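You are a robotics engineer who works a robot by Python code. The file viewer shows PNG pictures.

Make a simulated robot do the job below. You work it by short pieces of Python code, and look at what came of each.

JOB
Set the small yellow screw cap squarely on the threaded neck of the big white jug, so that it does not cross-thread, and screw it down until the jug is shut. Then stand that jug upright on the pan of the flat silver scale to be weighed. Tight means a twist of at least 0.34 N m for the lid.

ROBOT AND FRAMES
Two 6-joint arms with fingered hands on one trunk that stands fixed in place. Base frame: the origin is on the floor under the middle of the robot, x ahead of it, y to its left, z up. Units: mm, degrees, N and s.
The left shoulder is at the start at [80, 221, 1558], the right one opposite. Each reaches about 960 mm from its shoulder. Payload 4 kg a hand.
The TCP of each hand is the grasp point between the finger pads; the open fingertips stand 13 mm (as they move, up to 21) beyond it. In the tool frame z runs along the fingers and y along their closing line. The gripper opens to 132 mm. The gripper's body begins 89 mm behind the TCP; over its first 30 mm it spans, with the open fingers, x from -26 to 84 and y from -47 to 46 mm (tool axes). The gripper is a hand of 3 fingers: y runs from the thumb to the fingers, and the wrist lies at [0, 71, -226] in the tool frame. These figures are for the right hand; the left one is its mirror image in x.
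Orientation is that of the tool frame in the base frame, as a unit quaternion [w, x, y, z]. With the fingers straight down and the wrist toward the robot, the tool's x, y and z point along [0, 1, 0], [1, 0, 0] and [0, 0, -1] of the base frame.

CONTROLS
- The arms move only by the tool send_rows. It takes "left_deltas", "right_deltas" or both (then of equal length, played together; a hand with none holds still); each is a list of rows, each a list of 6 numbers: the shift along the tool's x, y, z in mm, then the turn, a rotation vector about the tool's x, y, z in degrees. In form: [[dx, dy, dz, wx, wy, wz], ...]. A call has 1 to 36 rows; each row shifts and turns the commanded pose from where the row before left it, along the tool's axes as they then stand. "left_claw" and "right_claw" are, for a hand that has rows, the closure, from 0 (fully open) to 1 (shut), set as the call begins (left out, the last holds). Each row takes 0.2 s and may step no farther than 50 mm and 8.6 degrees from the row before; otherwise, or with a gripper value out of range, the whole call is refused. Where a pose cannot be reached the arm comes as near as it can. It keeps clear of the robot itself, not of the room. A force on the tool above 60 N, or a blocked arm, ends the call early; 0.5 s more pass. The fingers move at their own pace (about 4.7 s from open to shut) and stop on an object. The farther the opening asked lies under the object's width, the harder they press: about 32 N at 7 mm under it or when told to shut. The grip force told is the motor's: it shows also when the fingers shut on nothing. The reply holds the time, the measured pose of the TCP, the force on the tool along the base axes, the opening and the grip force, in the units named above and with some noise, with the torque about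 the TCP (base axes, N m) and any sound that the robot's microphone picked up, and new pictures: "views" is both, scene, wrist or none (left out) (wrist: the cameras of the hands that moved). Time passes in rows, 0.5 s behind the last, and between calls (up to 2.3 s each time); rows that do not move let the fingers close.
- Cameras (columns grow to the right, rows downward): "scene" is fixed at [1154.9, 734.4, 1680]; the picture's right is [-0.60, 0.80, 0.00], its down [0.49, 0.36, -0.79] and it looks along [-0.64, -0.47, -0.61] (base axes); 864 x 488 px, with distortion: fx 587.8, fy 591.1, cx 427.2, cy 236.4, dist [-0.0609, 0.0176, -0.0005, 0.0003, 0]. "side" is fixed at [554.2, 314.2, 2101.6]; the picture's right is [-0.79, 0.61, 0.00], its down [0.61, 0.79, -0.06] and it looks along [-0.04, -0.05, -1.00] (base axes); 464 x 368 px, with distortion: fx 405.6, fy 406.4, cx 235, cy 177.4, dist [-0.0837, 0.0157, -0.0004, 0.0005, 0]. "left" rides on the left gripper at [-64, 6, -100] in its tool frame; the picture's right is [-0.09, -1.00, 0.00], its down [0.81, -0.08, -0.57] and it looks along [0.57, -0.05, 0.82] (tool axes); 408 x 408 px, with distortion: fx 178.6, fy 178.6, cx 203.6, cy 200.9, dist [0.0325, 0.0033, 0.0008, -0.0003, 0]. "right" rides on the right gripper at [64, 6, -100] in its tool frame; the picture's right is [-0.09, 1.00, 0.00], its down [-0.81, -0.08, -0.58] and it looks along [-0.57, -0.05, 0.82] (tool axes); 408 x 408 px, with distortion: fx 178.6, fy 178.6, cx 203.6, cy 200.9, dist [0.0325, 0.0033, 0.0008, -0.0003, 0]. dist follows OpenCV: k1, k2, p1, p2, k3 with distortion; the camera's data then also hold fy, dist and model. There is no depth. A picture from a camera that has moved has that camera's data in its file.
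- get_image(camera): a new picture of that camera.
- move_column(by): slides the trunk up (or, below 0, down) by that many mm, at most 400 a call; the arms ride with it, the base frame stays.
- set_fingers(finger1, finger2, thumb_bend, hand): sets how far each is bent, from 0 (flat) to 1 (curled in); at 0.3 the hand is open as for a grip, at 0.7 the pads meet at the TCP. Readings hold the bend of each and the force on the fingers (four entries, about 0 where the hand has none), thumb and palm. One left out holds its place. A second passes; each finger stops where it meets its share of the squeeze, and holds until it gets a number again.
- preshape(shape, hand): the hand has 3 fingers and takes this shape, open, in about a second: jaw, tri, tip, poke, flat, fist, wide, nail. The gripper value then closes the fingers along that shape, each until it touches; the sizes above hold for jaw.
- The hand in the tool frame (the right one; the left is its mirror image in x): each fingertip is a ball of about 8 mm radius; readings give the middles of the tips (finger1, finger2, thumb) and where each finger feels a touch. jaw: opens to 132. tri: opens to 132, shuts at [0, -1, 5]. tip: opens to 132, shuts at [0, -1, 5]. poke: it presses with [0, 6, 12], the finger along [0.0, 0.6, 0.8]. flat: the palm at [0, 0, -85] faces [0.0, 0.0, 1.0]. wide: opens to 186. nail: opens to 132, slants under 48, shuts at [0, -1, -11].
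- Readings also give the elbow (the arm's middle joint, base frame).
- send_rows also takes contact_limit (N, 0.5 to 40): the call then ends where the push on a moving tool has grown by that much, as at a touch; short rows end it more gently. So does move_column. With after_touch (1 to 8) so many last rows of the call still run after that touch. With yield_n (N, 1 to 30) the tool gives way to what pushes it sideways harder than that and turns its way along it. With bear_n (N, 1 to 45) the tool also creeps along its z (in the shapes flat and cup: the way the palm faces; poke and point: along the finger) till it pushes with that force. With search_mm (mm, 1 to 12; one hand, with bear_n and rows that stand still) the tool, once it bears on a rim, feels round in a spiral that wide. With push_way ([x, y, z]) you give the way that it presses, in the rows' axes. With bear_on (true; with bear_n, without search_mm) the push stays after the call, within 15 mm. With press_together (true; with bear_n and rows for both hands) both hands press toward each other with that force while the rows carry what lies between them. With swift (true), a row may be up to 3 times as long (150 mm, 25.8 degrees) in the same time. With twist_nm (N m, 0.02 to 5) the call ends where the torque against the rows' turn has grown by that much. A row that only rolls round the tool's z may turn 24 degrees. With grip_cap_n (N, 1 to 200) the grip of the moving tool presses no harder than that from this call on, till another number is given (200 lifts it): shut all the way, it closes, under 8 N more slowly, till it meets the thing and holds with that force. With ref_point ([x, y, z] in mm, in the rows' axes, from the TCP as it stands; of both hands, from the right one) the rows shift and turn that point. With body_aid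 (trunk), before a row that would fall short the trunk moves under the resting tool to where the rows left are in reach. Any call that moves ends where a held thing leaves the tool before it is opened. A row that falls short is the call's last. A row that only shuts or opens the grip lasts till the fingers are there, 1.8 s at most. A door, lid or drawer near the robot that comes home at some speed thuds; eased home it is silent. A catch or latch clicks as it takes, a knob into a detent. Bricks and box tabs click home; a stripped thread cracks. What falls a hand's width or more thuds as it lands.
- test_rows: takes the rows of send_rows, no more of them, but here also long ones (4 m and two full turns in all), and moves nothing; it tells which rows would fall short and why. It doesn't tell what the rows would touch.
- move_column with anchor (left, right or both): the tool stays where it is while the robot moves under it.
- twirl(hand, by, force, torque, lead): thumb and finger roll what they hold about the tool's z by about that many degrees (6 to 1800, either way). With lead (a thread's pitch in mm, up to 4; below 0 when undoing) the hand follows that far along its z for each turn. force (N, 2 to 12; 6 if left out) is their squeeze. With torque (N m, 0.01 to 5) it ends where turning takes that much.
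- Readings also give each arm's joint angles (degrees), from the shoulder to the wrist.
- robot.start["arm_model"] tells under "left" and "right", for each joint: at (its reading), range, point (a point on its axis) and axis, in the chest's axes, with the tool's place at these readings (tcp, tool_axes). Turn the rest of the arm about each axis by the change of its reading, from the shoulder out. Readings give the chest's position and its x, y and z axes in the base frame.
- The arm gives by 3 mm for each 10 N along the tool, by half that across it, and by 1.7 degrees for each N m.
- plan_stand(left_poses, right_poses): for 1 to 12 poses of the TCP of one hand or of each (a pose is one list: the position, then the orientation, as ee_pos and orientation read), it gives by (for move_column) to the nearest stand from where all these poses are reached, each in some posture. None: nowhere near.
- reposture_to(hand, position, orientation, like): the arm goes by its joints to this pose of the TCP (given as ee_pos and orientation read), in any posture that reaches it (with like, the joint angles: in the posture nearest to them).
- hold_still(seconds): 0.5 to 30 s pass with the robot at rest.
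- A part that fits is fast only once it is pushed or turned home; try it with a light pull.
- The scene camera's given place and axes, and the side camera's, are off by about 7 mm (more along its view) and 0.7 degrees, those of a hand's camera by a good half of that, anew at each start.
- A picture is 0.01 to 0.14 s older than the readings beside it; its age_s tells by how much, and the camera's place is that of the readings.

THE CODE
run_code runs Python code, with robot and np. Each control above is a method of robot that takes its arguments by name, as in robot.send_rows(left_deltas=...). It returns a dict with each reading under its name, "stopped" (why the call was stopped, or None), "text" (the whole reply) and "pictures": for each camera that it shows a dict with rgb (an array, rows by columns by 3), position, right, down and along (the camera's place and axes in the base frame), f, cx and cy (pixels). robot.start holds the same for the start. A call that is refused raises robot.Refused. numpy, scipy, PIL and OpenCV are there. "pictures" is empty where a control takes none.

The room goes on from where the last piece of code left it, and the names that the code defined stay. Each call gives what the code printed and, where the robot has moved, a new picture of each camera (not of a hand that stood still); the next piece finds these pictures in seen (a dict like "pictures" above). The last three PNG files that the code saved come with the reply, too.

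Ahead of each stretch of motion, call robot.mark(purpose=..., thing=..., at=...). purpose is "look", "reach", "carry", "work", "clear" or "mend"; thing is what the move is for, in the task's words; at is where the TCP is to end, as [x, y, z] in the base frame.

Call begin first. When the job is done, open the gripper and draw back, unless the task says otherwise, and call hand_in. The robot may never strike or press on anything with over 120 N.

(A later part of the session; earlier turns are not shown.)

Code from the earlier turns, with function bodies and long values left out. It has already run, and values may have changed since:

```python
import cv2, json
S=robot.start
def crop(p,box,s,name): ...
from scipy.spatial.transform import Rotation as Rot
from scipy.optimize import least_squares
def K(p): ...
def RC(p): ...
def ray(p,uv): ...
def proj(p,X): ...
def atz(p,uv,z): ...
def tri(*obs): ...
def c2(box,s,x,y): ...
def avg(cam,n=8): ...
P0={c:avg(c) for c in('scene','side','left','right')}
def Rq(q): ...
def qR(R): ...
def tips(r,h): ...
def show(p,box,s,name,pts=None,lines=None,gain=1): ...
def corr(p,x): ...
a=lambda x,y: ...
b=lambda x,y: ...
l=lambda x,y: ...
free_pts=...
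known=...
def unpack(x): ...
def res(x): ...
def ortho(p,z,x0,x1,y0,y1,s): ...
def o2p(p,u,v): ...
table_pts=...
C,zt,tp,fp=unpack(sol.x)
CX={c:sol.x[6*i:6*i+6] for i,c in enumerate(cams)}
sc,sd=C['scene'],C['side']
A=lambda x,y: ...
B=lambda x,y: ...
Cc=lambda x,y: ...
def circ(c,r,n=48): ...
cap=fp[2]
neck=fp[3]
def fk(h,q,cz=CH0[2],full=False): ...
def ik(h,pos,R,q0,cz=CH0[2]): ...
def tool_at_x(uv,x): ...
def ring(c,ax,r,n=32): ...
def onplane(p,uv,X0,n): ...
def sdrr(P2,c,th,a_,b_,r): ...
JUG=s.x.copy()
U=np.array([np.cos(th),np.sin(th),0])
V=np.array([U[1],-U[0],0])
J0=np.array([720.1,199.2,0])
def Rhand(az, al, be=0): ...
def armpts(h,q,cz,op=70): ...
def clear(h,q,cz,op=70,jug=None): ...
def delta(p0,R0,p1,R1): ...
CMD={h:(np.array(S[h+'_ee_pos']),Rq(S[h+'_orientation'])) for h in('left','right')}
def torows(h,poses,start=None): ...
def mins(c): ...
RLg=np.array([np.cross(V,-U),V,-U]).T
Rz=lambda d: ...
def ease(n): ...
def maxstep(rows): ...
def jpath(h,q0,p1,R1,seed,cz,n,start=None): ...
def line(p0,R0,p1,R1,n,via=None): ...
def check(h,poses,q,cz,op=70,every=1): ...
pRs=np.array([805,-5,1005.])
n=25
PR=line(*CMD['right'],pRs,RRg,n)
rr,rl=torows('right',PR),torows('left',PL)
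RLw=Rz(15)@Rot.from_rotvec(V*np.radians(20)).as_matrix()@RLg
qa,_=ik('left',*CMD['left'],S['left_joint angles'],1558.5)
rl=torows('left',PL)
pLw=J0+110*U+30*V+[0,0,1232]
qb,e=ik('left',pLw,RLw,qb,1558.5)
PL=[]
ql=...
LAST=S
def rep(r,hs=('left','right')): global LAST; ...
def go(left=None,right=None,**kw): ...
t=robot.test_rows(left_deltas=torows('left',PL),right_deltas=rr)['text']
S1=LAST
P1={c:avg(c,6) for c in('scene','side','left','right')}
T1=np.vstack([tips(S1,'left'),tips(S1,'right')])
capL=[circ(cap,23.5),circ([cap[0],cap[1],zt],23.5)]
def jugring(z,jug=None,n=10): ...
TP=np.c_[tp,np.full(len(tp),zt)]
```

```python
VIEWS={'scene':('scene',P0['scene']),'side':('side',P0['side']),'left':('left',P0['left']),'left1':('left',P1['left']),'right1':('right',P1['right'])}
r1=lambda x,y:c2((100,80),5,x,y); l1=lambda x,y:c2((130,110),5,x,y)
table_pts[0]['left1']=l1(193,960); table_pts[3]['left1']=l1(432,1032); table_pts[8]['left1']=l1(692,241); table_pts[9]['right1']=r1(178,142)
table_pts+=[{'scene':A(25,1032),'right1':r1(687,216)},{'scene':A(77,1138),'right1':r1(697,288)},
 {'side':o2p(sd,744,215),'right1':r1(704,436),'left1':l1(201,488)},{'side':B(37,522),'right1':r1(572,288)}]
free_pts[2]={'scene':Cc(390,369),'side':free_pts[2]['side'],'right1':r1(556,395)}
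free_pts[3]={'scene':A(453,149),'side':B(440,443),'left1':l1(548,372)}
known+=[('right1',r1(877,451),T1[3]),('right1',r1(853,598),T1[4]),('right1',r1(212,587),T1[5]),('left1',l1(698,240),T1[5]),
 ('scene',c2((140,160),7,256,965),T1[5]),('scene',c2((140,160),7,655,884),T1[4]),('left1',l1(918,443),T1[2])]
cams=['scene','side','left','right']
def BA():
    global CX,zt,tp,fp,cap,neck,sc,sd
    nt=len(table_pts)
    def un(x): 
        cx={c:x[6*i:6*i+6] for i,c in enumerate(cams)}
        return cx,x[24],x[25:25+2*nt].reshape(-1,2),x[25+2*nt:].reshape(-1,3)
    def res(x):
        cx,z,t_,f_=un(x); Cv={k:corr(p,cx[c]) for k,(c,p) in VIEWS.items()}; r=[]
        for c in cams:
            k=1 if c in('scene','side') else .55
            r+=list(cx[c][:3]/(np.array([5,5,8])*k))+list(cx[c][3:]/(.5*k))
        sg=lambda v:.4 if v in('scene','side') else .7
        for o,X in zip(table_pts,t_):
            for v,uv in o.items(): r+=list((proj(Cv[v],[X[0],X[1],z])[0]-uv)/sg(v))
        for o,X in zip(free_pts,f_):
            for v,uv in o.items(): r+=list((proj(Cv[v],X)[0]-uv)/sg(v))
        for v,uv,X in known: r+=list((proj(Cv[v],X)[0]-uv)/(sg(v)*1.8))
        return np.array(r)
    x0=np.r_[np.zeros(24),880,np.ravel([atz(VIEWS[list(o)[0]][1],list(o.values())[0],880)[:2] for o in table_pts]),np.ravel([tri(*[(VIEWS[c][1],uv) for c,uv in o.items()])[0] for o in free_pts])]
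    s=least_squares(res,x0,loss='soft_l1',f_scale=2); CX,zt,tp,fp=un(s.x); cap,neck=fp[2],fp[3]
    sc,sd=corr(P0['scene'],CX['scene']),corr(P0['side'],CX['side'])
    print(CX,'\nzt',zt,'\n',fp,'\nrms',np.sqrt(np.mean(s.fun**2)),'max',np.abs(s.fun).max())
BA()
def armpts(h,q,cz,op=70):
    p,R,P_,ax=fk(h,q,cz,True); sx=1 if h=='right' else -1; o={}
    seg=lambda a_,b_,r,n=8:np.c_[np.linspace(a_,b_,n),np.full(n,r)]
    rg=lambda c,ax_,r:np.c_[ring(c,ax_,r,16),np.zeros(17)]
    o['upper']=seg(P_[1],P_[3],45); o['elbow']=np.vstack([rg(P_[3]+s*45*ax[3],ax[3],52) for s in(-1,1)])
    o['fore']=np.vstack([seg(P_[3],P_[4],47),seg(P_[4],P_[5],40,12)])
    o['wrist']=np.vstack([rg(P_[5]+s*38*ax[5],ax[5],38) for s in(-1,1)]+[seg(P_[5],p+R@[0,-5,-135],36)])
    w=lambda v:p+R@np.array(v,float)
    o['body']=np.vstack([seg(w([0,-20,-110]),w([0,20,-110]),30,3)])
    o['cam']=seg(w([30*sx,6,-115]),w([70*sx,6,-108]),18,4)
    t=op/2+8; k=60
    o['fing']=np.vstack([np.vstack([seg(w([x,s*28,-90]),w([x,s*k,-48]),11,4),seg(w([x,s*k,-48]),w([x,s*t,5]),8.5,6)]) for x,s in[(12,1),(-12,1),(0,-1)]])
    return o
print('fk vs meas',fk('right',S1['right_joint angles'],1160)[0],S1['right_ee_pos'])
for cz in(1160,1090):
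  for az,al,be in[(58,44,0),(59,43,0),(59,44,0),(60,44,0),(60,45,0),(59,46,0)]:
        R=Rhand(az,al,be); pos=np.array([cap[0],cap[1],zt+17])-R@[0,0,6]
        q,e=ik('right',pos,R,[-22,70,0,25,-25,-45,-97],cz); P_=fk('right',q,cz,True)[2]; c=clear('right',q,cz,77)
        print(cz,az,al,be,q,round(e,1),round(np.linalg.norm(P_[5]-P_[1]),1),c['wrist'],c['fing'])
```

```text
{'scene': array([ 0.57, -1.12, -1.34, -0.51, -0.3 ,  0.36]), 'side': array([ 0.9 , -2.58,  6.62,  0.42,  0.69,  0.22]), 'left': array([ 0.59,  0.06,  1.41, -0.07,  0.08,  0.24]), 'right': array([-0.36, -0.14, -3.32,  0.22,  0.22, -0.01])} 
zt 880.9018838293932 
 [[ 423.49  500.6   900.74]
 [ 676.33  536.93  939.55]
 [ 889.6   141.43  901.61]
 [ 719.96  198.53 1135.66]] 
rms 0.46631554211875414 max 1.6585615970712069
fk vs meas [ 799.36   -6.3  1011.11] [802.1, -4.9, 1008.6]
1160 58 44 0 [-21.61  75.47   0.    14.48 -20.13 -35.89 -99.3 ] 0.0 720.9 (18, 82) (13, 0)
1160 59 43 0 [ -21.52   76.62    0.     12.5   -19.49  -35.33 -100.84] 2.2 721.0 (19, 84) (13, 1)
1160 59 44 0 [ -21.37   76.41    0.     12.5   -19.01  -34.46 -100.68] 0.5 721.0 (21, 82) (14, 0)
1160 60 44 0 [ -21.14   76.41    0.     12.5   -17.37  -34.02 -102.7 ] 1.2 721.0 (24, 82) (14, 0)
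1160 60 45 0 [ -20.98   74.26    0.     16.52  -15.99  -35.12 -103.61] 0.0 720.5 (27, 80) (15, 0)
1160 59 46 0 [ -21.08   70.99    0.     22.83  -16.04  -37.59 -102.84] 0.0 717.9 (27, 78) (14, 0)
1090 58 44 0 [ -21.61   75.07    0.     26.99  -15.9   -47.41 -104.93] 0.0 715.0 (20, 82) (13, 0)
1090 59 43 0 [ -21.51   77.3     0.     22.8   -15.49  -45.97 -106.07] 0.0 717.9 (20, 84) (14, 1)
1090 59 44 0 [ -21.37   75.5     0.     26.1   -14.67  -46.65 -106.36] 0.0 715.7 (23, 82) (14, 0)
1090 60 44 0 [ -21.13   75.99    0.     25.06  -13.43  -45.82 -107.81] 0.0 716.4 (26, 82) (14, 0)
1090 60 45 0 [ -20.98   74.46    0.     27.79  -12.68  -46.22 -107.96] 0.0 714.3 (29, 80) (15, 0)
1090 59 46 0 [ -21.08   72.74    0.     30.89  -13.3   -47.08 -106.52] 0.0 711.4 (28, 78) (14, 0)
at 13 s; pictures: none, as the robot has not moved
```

```python
def meas(h,r=None):
    r=r or LAST; return np.array(r[h+'_ee_pos']),Rq(r[h+'_orientation'])
for h in('left','right'): CMD[h]=(meas(h)[0],CMD[h][1])
RRg=Rhand(57.5,44,-1); pRg=np.array([cap[0],cap[1],zt+17])-RRg@[0,0,5.5]
pH=pRg+[0,0,78]
PR=line(*CMD['right'],pH,RRg,12)
check('right',PR,LAST['right_joint angles'],1160,77,2)
t=robot.test_rows(right_deltas=torows('right',PR))['text']; print(t)
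if t.startswith('every row'):
    robot.mark(purpose='reach',thing='small yellow screw cap',at=[float(v) for v in pRg])
    r=go(right=PR,right_claw=0.49)
    S2=LAST; P2={c:avg(c,5) for c in('scene','side','right')}; T2=tips(S2,'right'); print(T2)
    capL=[circ(cap,23.5),circ([cap[0],cap[1],zt],23.5)]
    show(corr(P2['right'],CX['right']),(110,50,310,230),5,'a.png',T2,capL)
    show(corr(P2['scene'],CX['scene']),(150,230,330,440),5,'b.png',T2,capL)
    show(corr(P2['side'],CX['side']),(60,130,200,260),7,'c.png',T2,capL)
```

```text
0 [ 807.    2. 1007.] [ -13.   53.    0.   81.   -6.  -77. -121.] 0.0 ('fing', 70, 'cam', 168) fing 104
2 [ 819.   24. 1003.] [ -14.   55.    0.   75.   -7.  -74. -119.] 0.0 ('fing', 55, 'cam', 152) fing 100
4 [836.  52. 997.] [ -16.   58.    0.   68.   -8.  -69. -116.] 0.0 ('fing', 42, 'cam', 135) fing 95
6 [854.  81. 991.] [ -18.   62.    0.   58.  -10.  -64. -114.] 0.0 ('fing', 28, 'cam', 122) fing 89
8 [870. 109. 986.] [ -20.   67.    0.   46.  -12.  -58. -110.] 0.0 ('fing', 21, 'cam', 116) fing 84
10 [883. 131. 981.] [ -21.   73.    0.   33.  -14.  -51. -107.] 0.0 ('fing', 15, 'cam', 111) fing 80
11 [888. 138. 980.] [ -21.   77.    0.   25.  -15.  -48. -105.] 0.0 ('fing', 14, 'cam', 110) fing 79
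every row is in reach
right fingertips at the last pose, as now bent (base frame): [[848.0, 158.0, 966.0], [858.0, 173.0, 983.0], [931.0, 115.0, 975.0]]
t 15.5 stopped: None chest [6.2, 2.3, 1160.1] {"right joints allow a turn about the tool's z of": [0.0, -40.0]}
  left [ 663.   295.  1234.3] err [-0.3  0.1 -0.5] [ 0.13 -0.24 -0.24] F [0.1, -0.1, 0.8] M [0.01, 0.02, -0.01] open 132.0 grip 0.0 [0.0, 0.0, 0.0, 0.1, 0.0, 0.0] 
    tips [[-11.8, 74.3, 5.4], [11.9, 75.0, 4.2], [-0.3, -74.8, 4.4]] q [29.1, 59.5, 0.0, 101.6, 94.5, -107.7, 83.2]
  right [890.1 138.5 977.2] err [ 2.47  0.35 -2.66] [ 0.01 -0.01 -0.13] F [0.3, 0.1, 0.1] M [0.0, -0.01, -0.01] open 66.7 grip 0.1 [0.0, 0.0, 0.0, 0.0, 0.1, 0.0] 
    tips [[12.2, 41.6, 4.6], [-12.8, 42.1, 5.2], [-0.6, -43.7, 4.4]] q [-21.4, 74.9, 0.0, 28.9, -14.7, -49.2, -105.9]
[[851.73 155.85 965.93]
 [861.21 171.61 982.88]
 [929.   118.36 973.91]]
at 15 s; pictures: scene, right, side, a.png, b.png, c.png
```

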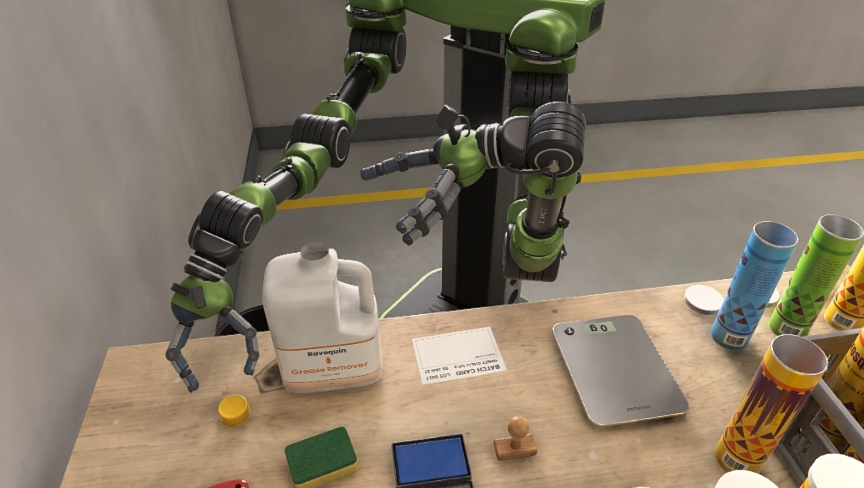

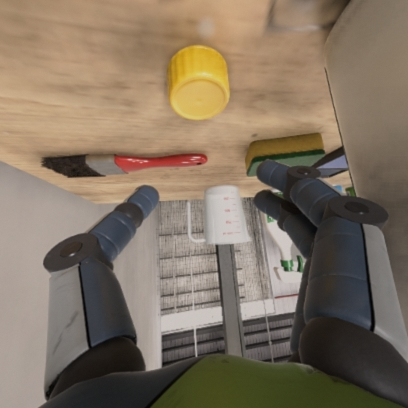

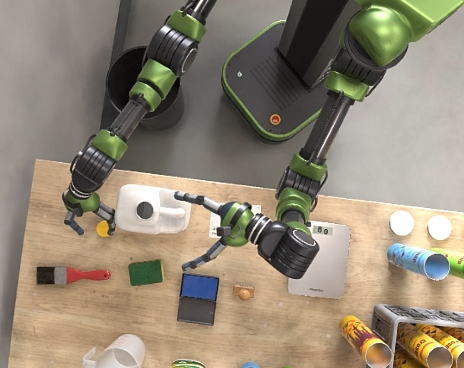

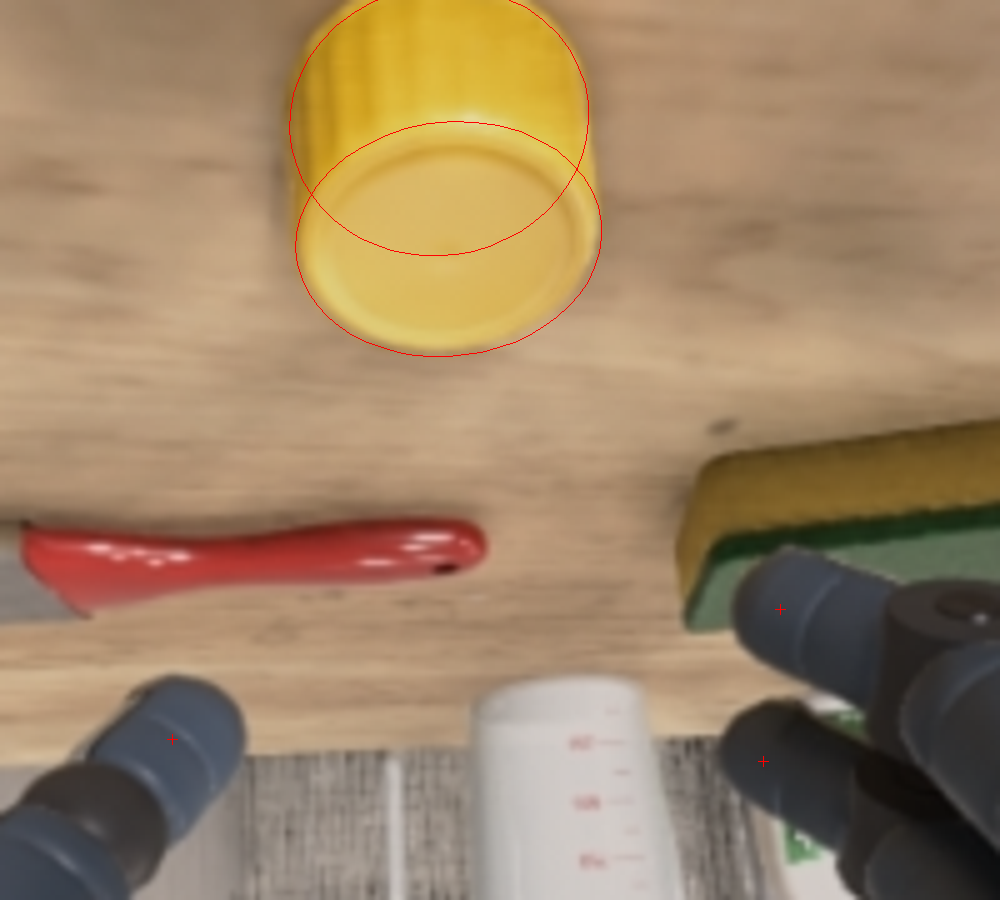

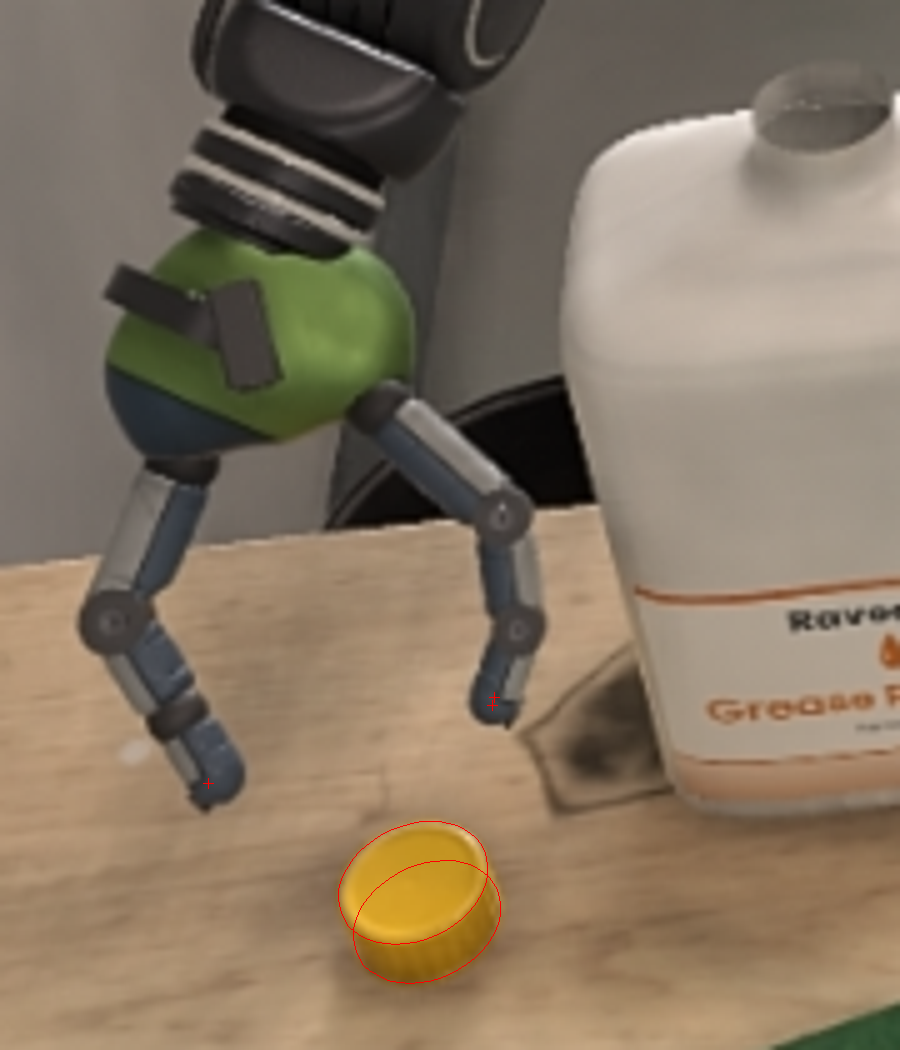

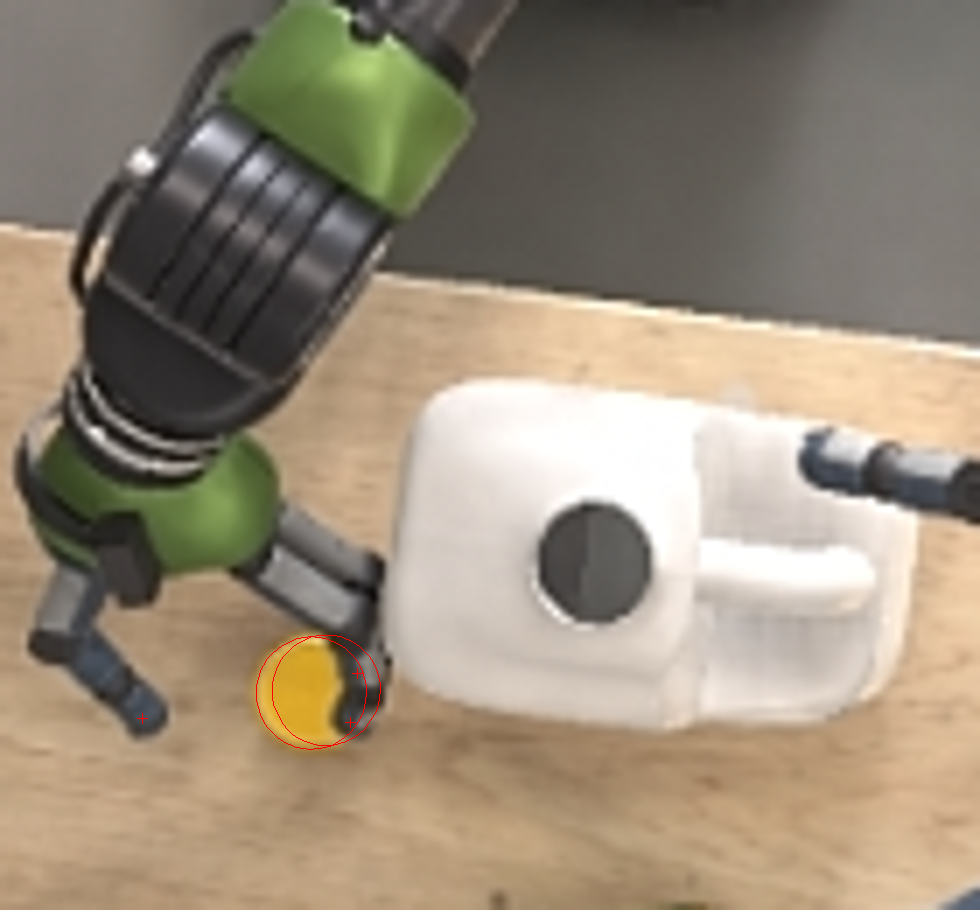

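```python
r=robot.move_column(by=-70,anchor='left'); CMD['right']=(CMD['right'][0]-[0,0,70],CMD['right'][1]); rep(r)
S3=LAST; P3={c:avg(c,5) for c in('scene','right')}; T3=tips(S3,'right'); print(T3)
capL=[circ(cap,23.7),circ([cap[0],cap[1],zt],23.7)]
show(corr(P3['right'],CX['right']),(110,110,310,260),5,'a.png',T3,capL)
show(corr(P3['scene'],CX['scene']),(180,350,290,450),9,'b.png',T3,capL)
```

```text
t 17.2 stopped: None chest [5.4, 2.1, 1088.6] {}
  left [ 661.9  296.4 1233.5] err [-1.4  1.5 -1.3] [ 0.18 -0.09 -0.23] F [0.3, 0.2, 0.5] M [-0.04, 0.03, 0.01] open 132.0 grip 0.0 [0.1, 0.1, 0.0, 0.1, 0.0, 0.1] 
    tips [[-11.8, 74.3, 5.4], [11.9, 75.0, 4.2], [-0.3, -74.8, 4.4]] q [29.2, 69.7, 0.0, 95.4, 95.9, -107.4, 87.3]
  right [890.8 138.7 908.4] err [ 3.17  0.55 -1.46] [ 0.01 -0.01 -0.13] F [0.4, -0.1, 0.0] M [0.0, 0.0, 0.04] open 66.7 grip 0.0 [0.0, 0.1, 0.1, 0.1, 0.0, 0.0] 
    tips [[12.2, 41.6, 4.6], [-12.8, 42.1, 5.2], [-0.6, -43.7, 4.4]] q [-21.4, 75.4, 0.0, 28.3, -14.7, -49.0, -105.8]
[[852.43 156.05 897.13]
 [861.91 171.81 914.08]
 [929.7  118.56 905.11]]
at 17 s; pictures: scene, right, side, a.png, b.png
```

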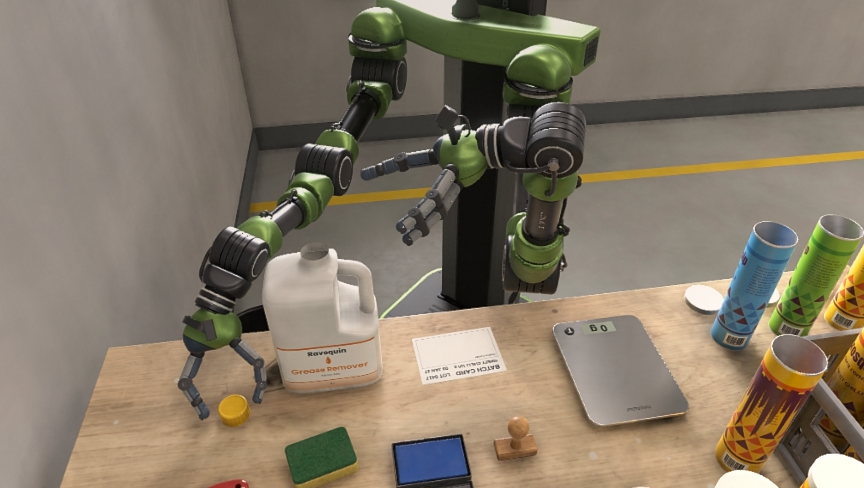

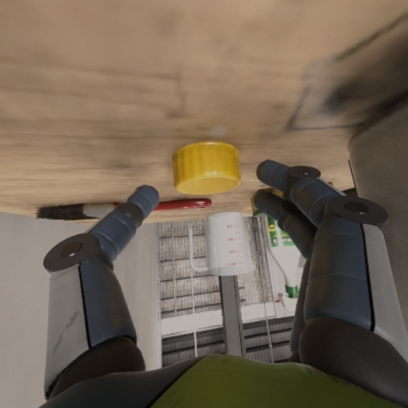

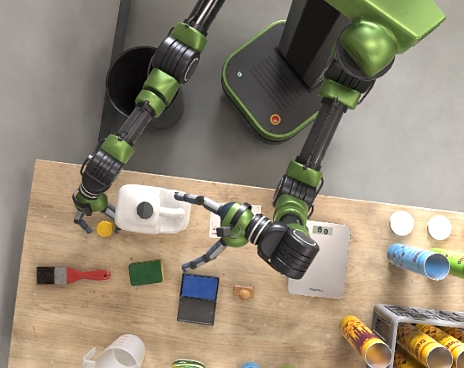

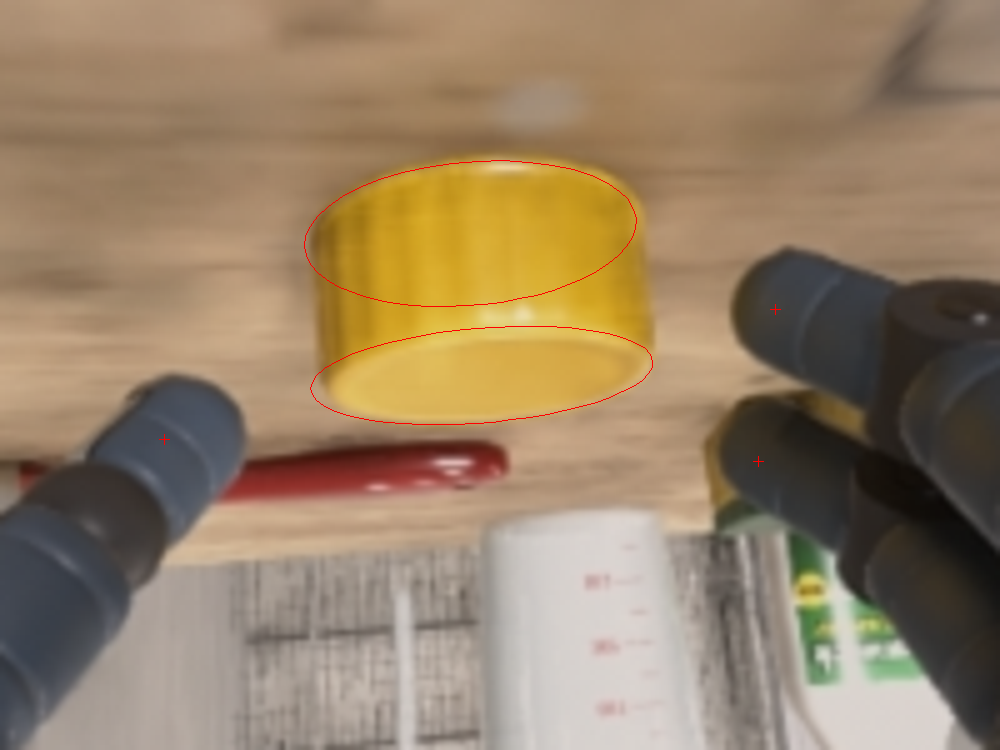

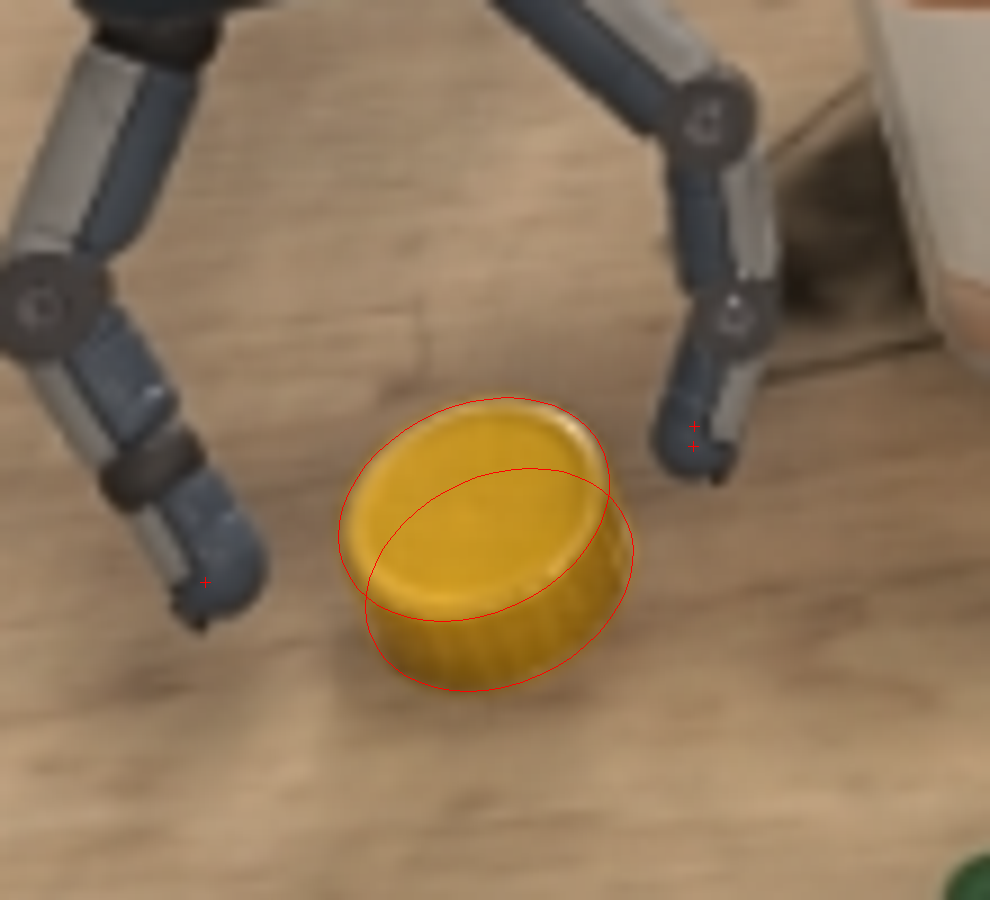

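```python
def shift(h,d,n): 
    p,R=CMD[h]; return line(p,R,p+np.array(d,float),R,n)
def still(h,n): return [CMD[h]]*n
r=go(right=shift('right',[-2.8,0.3,-7.9],3),contact_limit=3); print(tips(r,'right'))
r=go(right=still('right',4),right_claw=1.0,grip_cap_n=12); print(tips(r,'right')); print(r['text'])
S4=LAST; P4={c:avg(c,5) for c in('scene','right')}; T4=tips(S4,'right')
show(corr(P4['right'],CX['right']),(110,110,310,260),5,'a.png',T4,capL)
show(corr(P4['scene'],CX['scene']),(180,350,290,450),9,'b.png',T4,capL)
```

```text
t 18.1 stopped: None chest [5.2, 2.0, 1088.7] {'right_touch': [[15.6, 41.7, 14.0], None, None], "right joints allow a turn about the tool's z of": [10.0, -40.0]}
  left [ 663.3  295.4 1234.1] err [ 0.   0.5 -0.7] [ 0.18 -0.09 -0.23] F [-0.6, -0.5, -0.3] M [-0.02, 0.01, -0.02] open 132.0 grip 0.1 [0.0, 0.1, 0.1, 0.0, 0.0, 0.0] 
    tips [[-11.8, 74.3, 5.4], [11.9, 75.0, 4.2], [-0.3, -74.8, 4.4]] q [29.1, 69.6, 0.0, 95.5, 95.7, -107.4, 87.3]
  right [887.6 138.2 901.9] err [ 2.77 -0.25 -0.06] [ 0.01 -0.01 -0.13] F [0.8, 0.6, 2.4] M [0.04, 0.03, -0.06] open 66.6 grip 0.0 [1.7, 0.1, 0.0, 0.0, 0.0, 0.0] 
    tips [[11.6, 40.5, 4.5], [-12.8, 42.1, 5.2], [-0.6, -43.7, 4.4]] q [-21.5, 73.5, 0.0, 31.0, -14.6, -49.8, -105.9]
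[[850.36 155.27 891.11]
 [858.71 171.31 907.58]
 [926.5  118.06 898.61]]
t 21.1 stopped: None chest [2.6, 2.0, 1087.4] {'left_mean force': [-0.06, 0.07, 0.19], 'right_mean force': [-0.75, 0.54, 2.77], 'right_touch': [[9.2, 25.0, 7.7], [-7.7, 25.0, 6.2], [-0.2, -21.8, 3.3]], "right joints allow a turn about the tool's z of": [10.0, -40.0]}
  left [ 663.1  295.4 1234. ] err [-0.2  0.5 -0.8] [ 0.13 -0.24 -0.24] F [0.4, -0.1, -0.4] M [0.0, -0.04, 0.02] open 132.0 grip 0.1 [0.0, 0.0, 0.0, 0.0, 0.0, 0.0] 
    tips [[-11.8, 74.3, 5.4], [11.9, 75.0, 4.2], [-0.3, -74.8, 4.4]] q [29.1, 69.6, 0.0, 95.4, 95.7, -107.4, 87.3]
  right [886.7 137.9 901.6] err [ 1.87 -0.55 -0.36] [ 0.09 -0.14 -0.1 ] F [0.5, 1.2, 3.4] M [0.07, 0.07, 0.0] open 41.4 grip 12.0 [6.5, 4.8, 0.0, 0.0, 10.6, 0.1] 
    tips [[12.0, 28.7, 4.8], [-11.8, 27.7, 4.8], [0.2, -28.2, 3.0]] q [-21.5, 73.7, 0.0, 30.6, -14.6, -49.7, -105.9]
[[859.44 148.67 890.12]
 [869.47 162.54 906.69]
 [911.64 124.66 898.99]]
t: 21.1
left_ee_pos: [663.1, 295.4, 1234.0]
left_orientation: [0.556, 0.21, 0.791, -0.145]
left_ft_force: [0.4, -0.1, -0.4]
left_mean force: [-0.06, 0.07, 0.19]
left_moment: [0.0, -0.04, 0.02]
left_opening: 132.0
left_finger_force: 0.1
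left_shape: jaw
left_bend: [0.3, 0.3, 0.3]
left_finger forces: [0.0, 0.0, 0.0, 0.0, 0.0, 0.0]
left_fingertips: [[-11.8, 74.3, 5.4], [11.9, 75.0, 4.2], [-0.3, -74.8, 4.4]]
left_joint angles: [29.1, 69.6, 0.0, 95.4, 95.7, -107.4, 87.3]
left_elbow: [399.8, 399.0, 990.9]
right_ee_pos: [886.7, 137.9, 901.6]
right_orientation: [0.326, -0.448, 0.811, 0.187]
right_ft_force: [0.5, 1.2, 3.4]
right_mean force: [-0.75, 0.54, 2.77]
right_moment: [0.07, 0.07, 0.0]
right_opening: 41.4
right_finger_force: 12.0
right_shape: jaw
right_bend: [0.57, 0.58, 0.58]
right_finger forces: [6.5, 4.8, 0.0, 0.0, 10.6, 0.1]
right_fingertips: [[12.0, 28.7, 4.8], [-11.8, 27.7, 4.8], [0.2, -28.2, 3.0]]
right_touch: [[9.2, 25.0, 7.7], [-7.7, 25.0, 6.2], [-0.2, -21.8, 3.3]]
right_joint angles: [-21.5, 73.7, 0.0, 30.6, -14.6, -49.7, -105.9]
right_elbow: [426.1, -83.3, 1017.5]
right joints allow a turn about the tool's z of: [10.0, -40.0]
trunk travel left (down, up): [-341.0, 499.0]
chest position: [2.6, 2.0, 1087.4]
chest axes: [[1.0, 0.0, -0.0035], [0.0, 1.0, -0.0016], [0.0035, 0.0016, 1.0]]
at 21 s; pictures: scene, right, side, a.png, b.png
```

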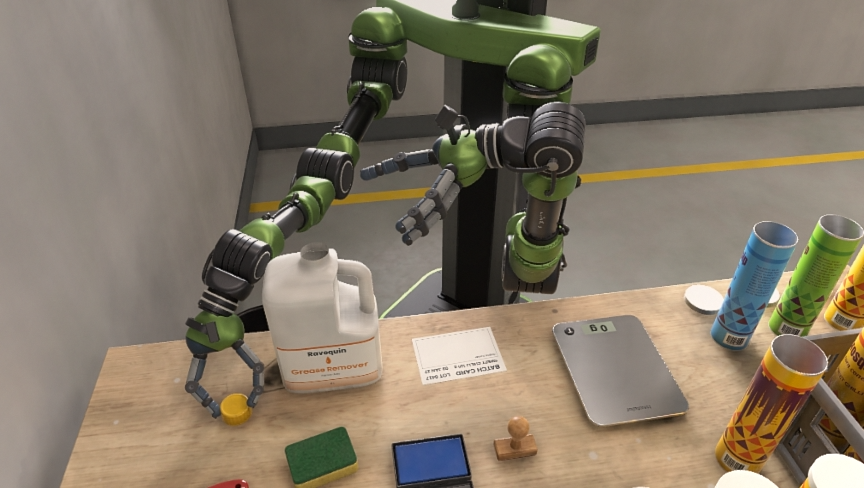

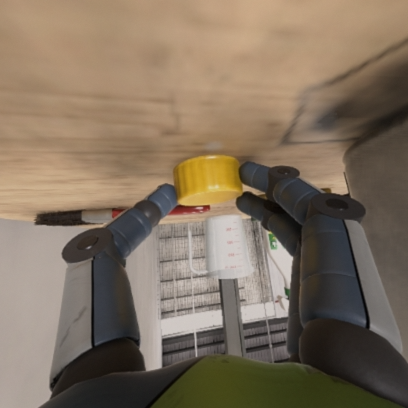

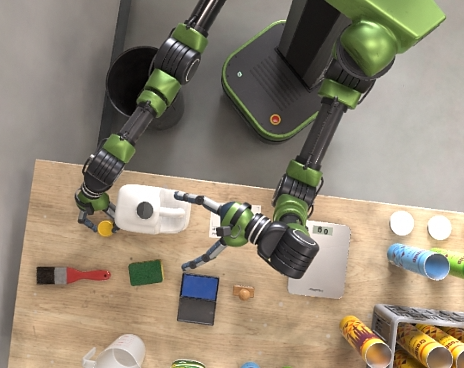

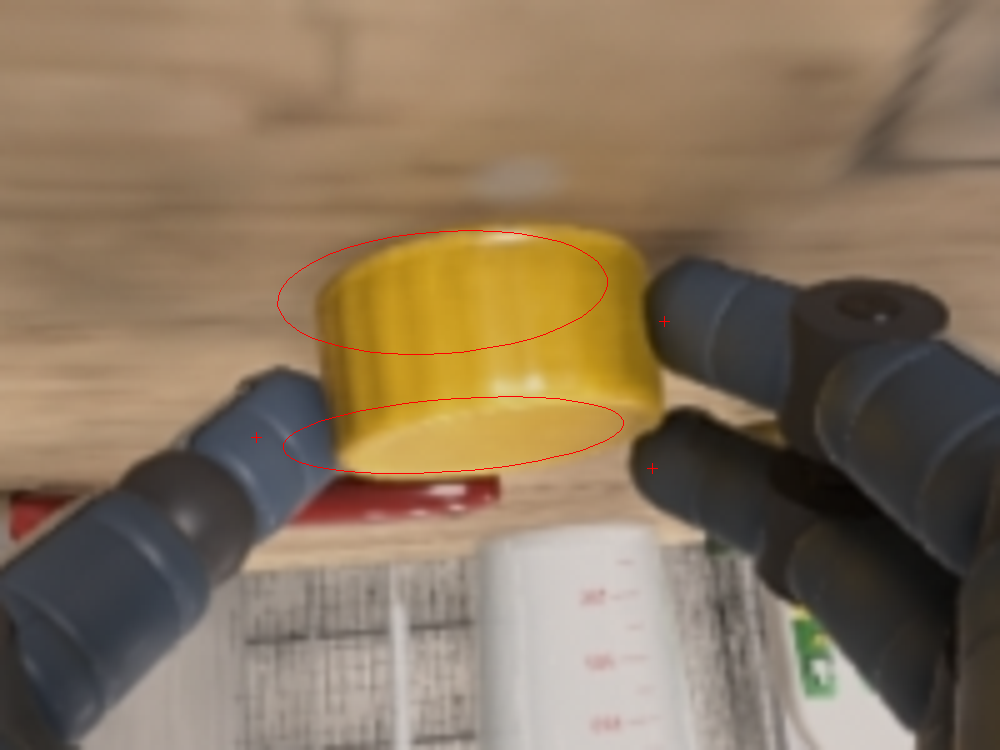

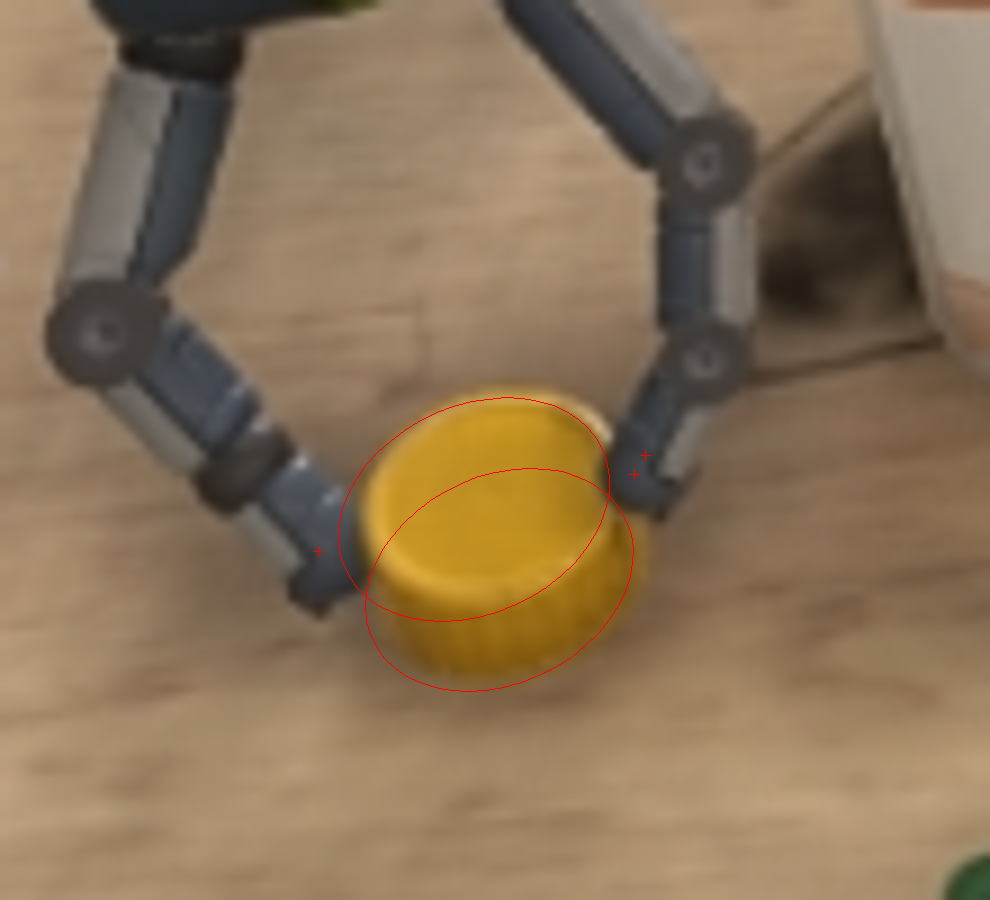

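```python
robot.mark(purpose='carry',thing='small yellow screw cap',at=[720.,198.,1150.])
r=go(right=shift('right',[0,0,30],4))
S5=LAST; P5={c:avg(c,5) for c in('scene','right','side')}; T5=tips(S5,'right')
show(corr(P5['right'],CX['right']),(140,130,280,240),7,'a.png',T5)
show(corr(P5['scene'],CX['scene']),(180,350,290,450),9,'b.png',T5)
```

```text
t 22.5 stopped: None chest [3.1, 2.0, 1087.4] {'right_touch': [[10.0, 23.6, 8.0], [-6.3, 23.8, 9.0], [-0.3, -21.2, 3.6]], "right joints allow a turn about the tool's z of": [10.0, -40.0]}
  left [ 663.1  295.6 1234. ] err [-0.2  0.7 -0.8] [ 0.18 -0.09 -0.23] F [0.5, 0.0, -0.3] M [0.02, 0.02, 0.04] open 132.0 grip 0.0 [0.0, 0.0, 0.1, 0.1, 0.0, 0.1] 
    tips [[-11.8, 74.3, 5.4], [11.9, 75.0, 4.2], [-0.3, -74.8, 4.4]] q [29.1, 69.6, 0.0, 95.5, 95.8, -107.4, 87.4]
  right [886.5 136.2 931.2] err [ 1.67 -2.25 -0.76] [ 0.09 -0.14 -0.1 ] F [0.3, 0.7, -0.3] M [-0.01, -0.02, 0.0] open 39.2 grip 8.4 [5.7, 2.2, 0.0, 0.1, 6.3, 0.1] 
    tips [[12.4, 30.4, 5.9], [-12.5, 25.4, 4.2], [0.3, -27.1, 4.2]] q [-21.5, 75.4, 0.0, 32.1, -14.0, -52.7, -106.9]
at 22 s; pictures: scene, right, side, a.png, b.png
```

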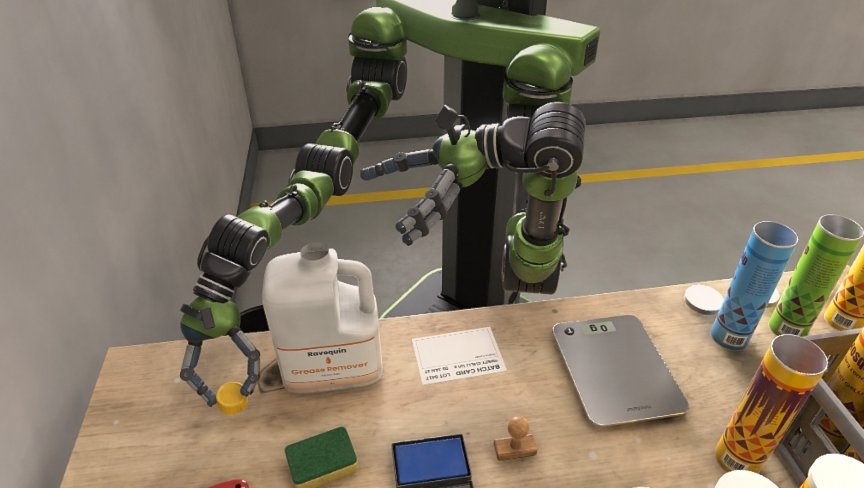

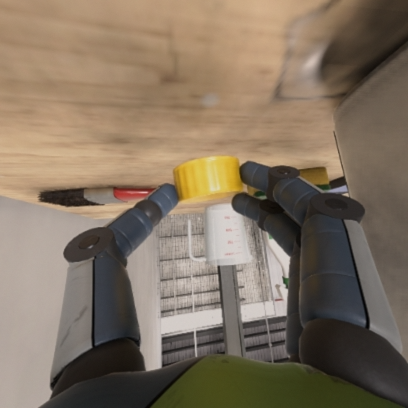

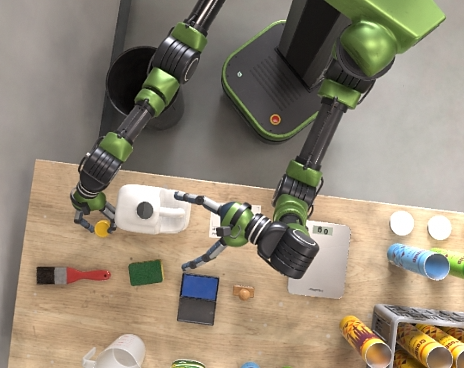

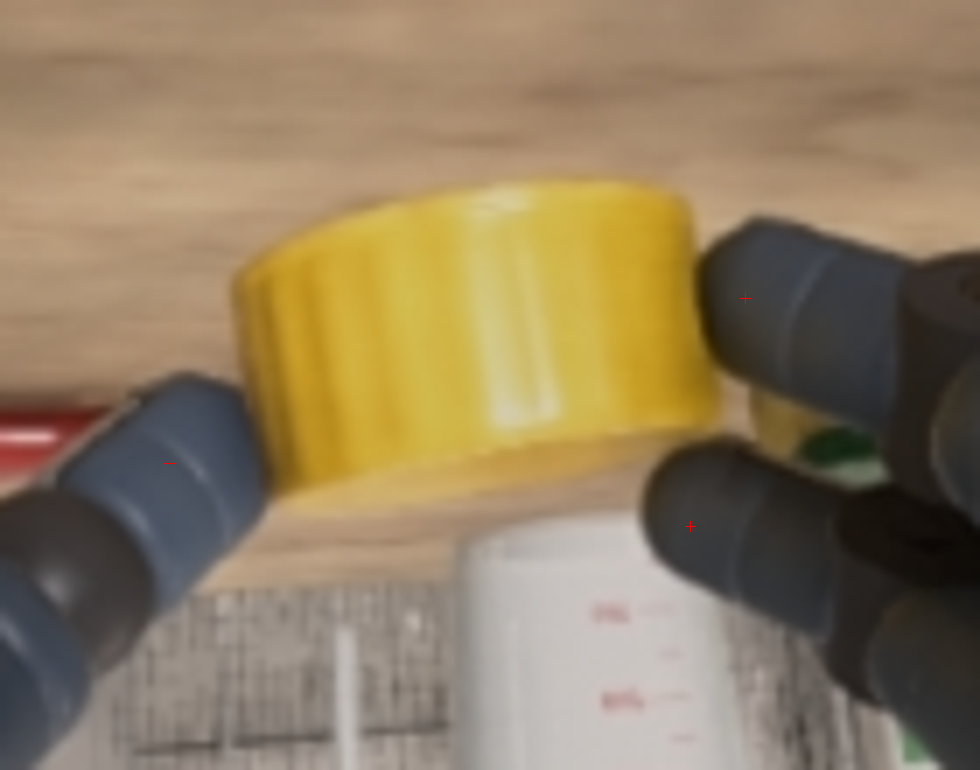

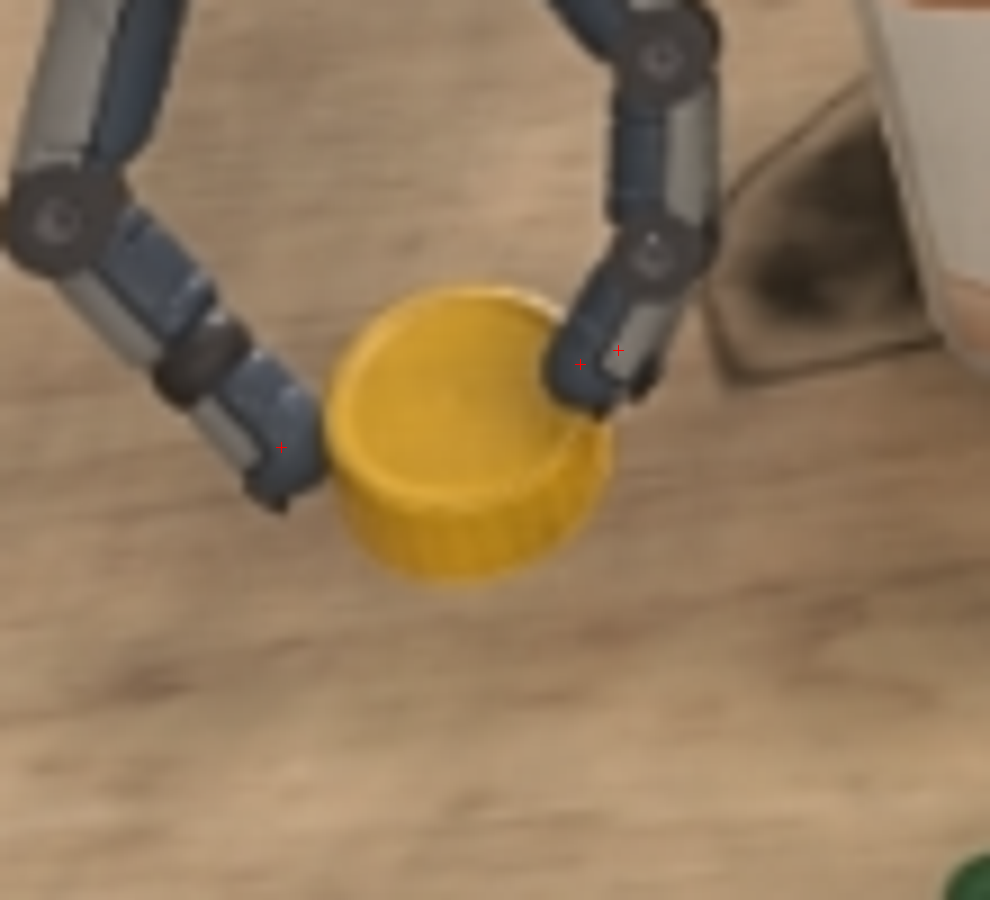

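```python
def capring(c,n_,h,r,N=64):
    e=np.cross(n_,[1,0,0.]);e/=np.linalg.norm(e);g=np.cross(n_,e);t=np.linspace(0,2*np.pi,N+1)
    return c+n_*h+r*(np.outer(np.cos(t),e)+np.outer(np.sin(t),g))
CAPR,CAPH=23.7,21.2
def capmodel(x):
    n_=np.array([np.tan(np.radians(x[3])),np.tan(np.radians(x[4])),1.]);n_/=np.linalg.norm(n_)
    r_,h_=(x[5],x[6]) if len(x)>5 else (CAPR,CAPH)
    return [capring(x[:3],n_,-h_/2,r_-.6),capring(x[:3],n_,-h_/2+1,r_),capring(x[:3],n_,h_/2-1.5,r_),capring(x[:3],n_,h_/2,r_-1.5)],n_
def capedges(p,c,s=4):
    uv=proj(p,c)[0]; d=np.linalg.norm(c-p['position']); w=int(p['f']*42/d)+4
    x0,y0=max(int(uv[0])-w,0),max(int(uv[1])-w,0); im=p['rgb'][y0:y0+2*w,x0:x0+2*w].astype(np.float32)
    im=cv2.resize(im,None,fx=s,fy=s,interpolation=cv2.INTER_CUBIC)
    sat=(im[...,0]-im[...,2])/(im[...,0]+1)
    core=(sat>0.62)&(im[...,0]>90)
    m=((sat>0.53)&(im[...,0]>80)).astype(np.uint8)
    nl,lab=cv2.connectedComponents(m); k=np.bincount(lab[core]).argmax(); m=(lab==k).astype(np.uint8)
    dark=cv2.dilate(((im[...,0]<100)&(sat<0.2)).astype(np.uint8),np.ones((4*s+1,4*s+1),np.uint8))
    ct=max(cv2.findContours(m,cv2.RETR_EXTERNAL,cv2.CHAIN_APPROX_NONE)[0],key=len)[:,0]
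    ct=ct[dark[ct[:,1],ct[:,0]]==0][::3]
    return (ct+.5)/s-.5+[x0,y0]
def hullsd(H,E):
    H=H[cv2.convexHull(H.astype(np.float32),returnPoints=False)[:,0]]; d=np.roll(H,-1,0)-H; L=np.linalg.norm(d,axis=1); ok=L>1e-6
    nn=np.c_[d[:,1],-d[:,0]][ok]/L[ok,None]; H=H[ok]
    if ((H-H.mean(0))*nn).sum()<0: nn=-nn
    return (E@nn.T-(H*nn).sum(1)).max(1)
def fitcap(Ps,c0,free=False,t0=(0,0)):
    ps=[corr(p,CX[k]) for k,p in Ps.items()]; Es=[capedges(p,np.array(c0)) for p in ps]; m=7 if free else 5
    def f(x):
        M=np.vstack(capmodel(x[:m])[0]); o=x[m:].reshape(-1,2)
        return np.concatenate([hullsd(proj(p,M)+d,E) for p,E,d in zip(ps,Es,o)]+[o.ravel()*2])
    s=least_squares(f,np.r_[c0,t0,[CAPR,CAPH] if free else [],np.zeros(2*len(ps))],loss='soft_l1',f_scale=.3)
    x=s.x[:m]; print('cap',x,'offs',s.x[m:],'med',np.median(np.abs(s.fun)).round(2)); return x
x3=fitcap(P3,[cap[0],cap[1],zt+10.5],True)
CAPR,CAPH=x3[5:7]
x4=fitcap(P4,[cap[0]-3,cap[1]+2,zt+10.5])
x5=fitcap(P5,[cap[0]-3,cap[1]+2,zt+40.5])
r=robot.hold_still(seconds=1.5); rep(r,('right',))
P6={c:avg(c,5) for c in('scene','right','side')}
x6=fitcap(P6,x5[:3])
show(corr(P6['right'],CX['right']),(140,130,280,240),7,'a.png',None,capmodel(x6)[0][::3])
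show(corr(P6['scene'],CX['scene']),(180,350,290,450),9,'b.png',None,capmodel(x6)[0][::3])
```

```text
cap [889.75 143.48 889.19   1.33   1.8   23.71  23.34] offs [-1.12 -1.13  0.01  0.01] med 0.18
cap [885.01 145.13 890.33   0.01   2.92] offs [-2.12 -0.35 -0.01 -0.01] med 0.34
cap [886.26 144.36 918.38   4.46  12.05] offs [-1.34 -1.04  0.04 -0.07 -1.18 -0.98] med 0.59
t 24.0 stopped: None chest [3.1, 2.0, 1087.4] {'left_mean force': [-0.11, 0.14, -0.28], 'right_mean force': [0.01, 0.08, -0.04], 'right_touch': [[10.1, 24.0, 6.4], [-6.2, 23.5, 9.9], [0.1, -20.5, 4.0]]}
  right [886.3 136.7 930.3] err [ 1.47 -1.75 -1.66] [ 0.09 -0.14 -0.1 ] F [0.7, 0.6, -0.1] M [-0.01, 0.01, -0.01] open 39.2 grip 8.4 [5.7, 2.2, 0.1, 0.0, 6.3, 0.0] 
    tips [[12.4, 30.4, 5.9], [-12.5, 25.4, 4.2], [0.3, -27.1, 4.2]] q [-21.4, 75.3, 0.0, 32.2, -14.0, -52.7, -107.0]
cap [886.45 144.48 919.09   4.47  11.4 ] offs [-1.13 -0.82  0.1  -1.72 -1.02 -1.12] med 0.61
at 24 s; pictures: scene, side, a.png, b.png
```

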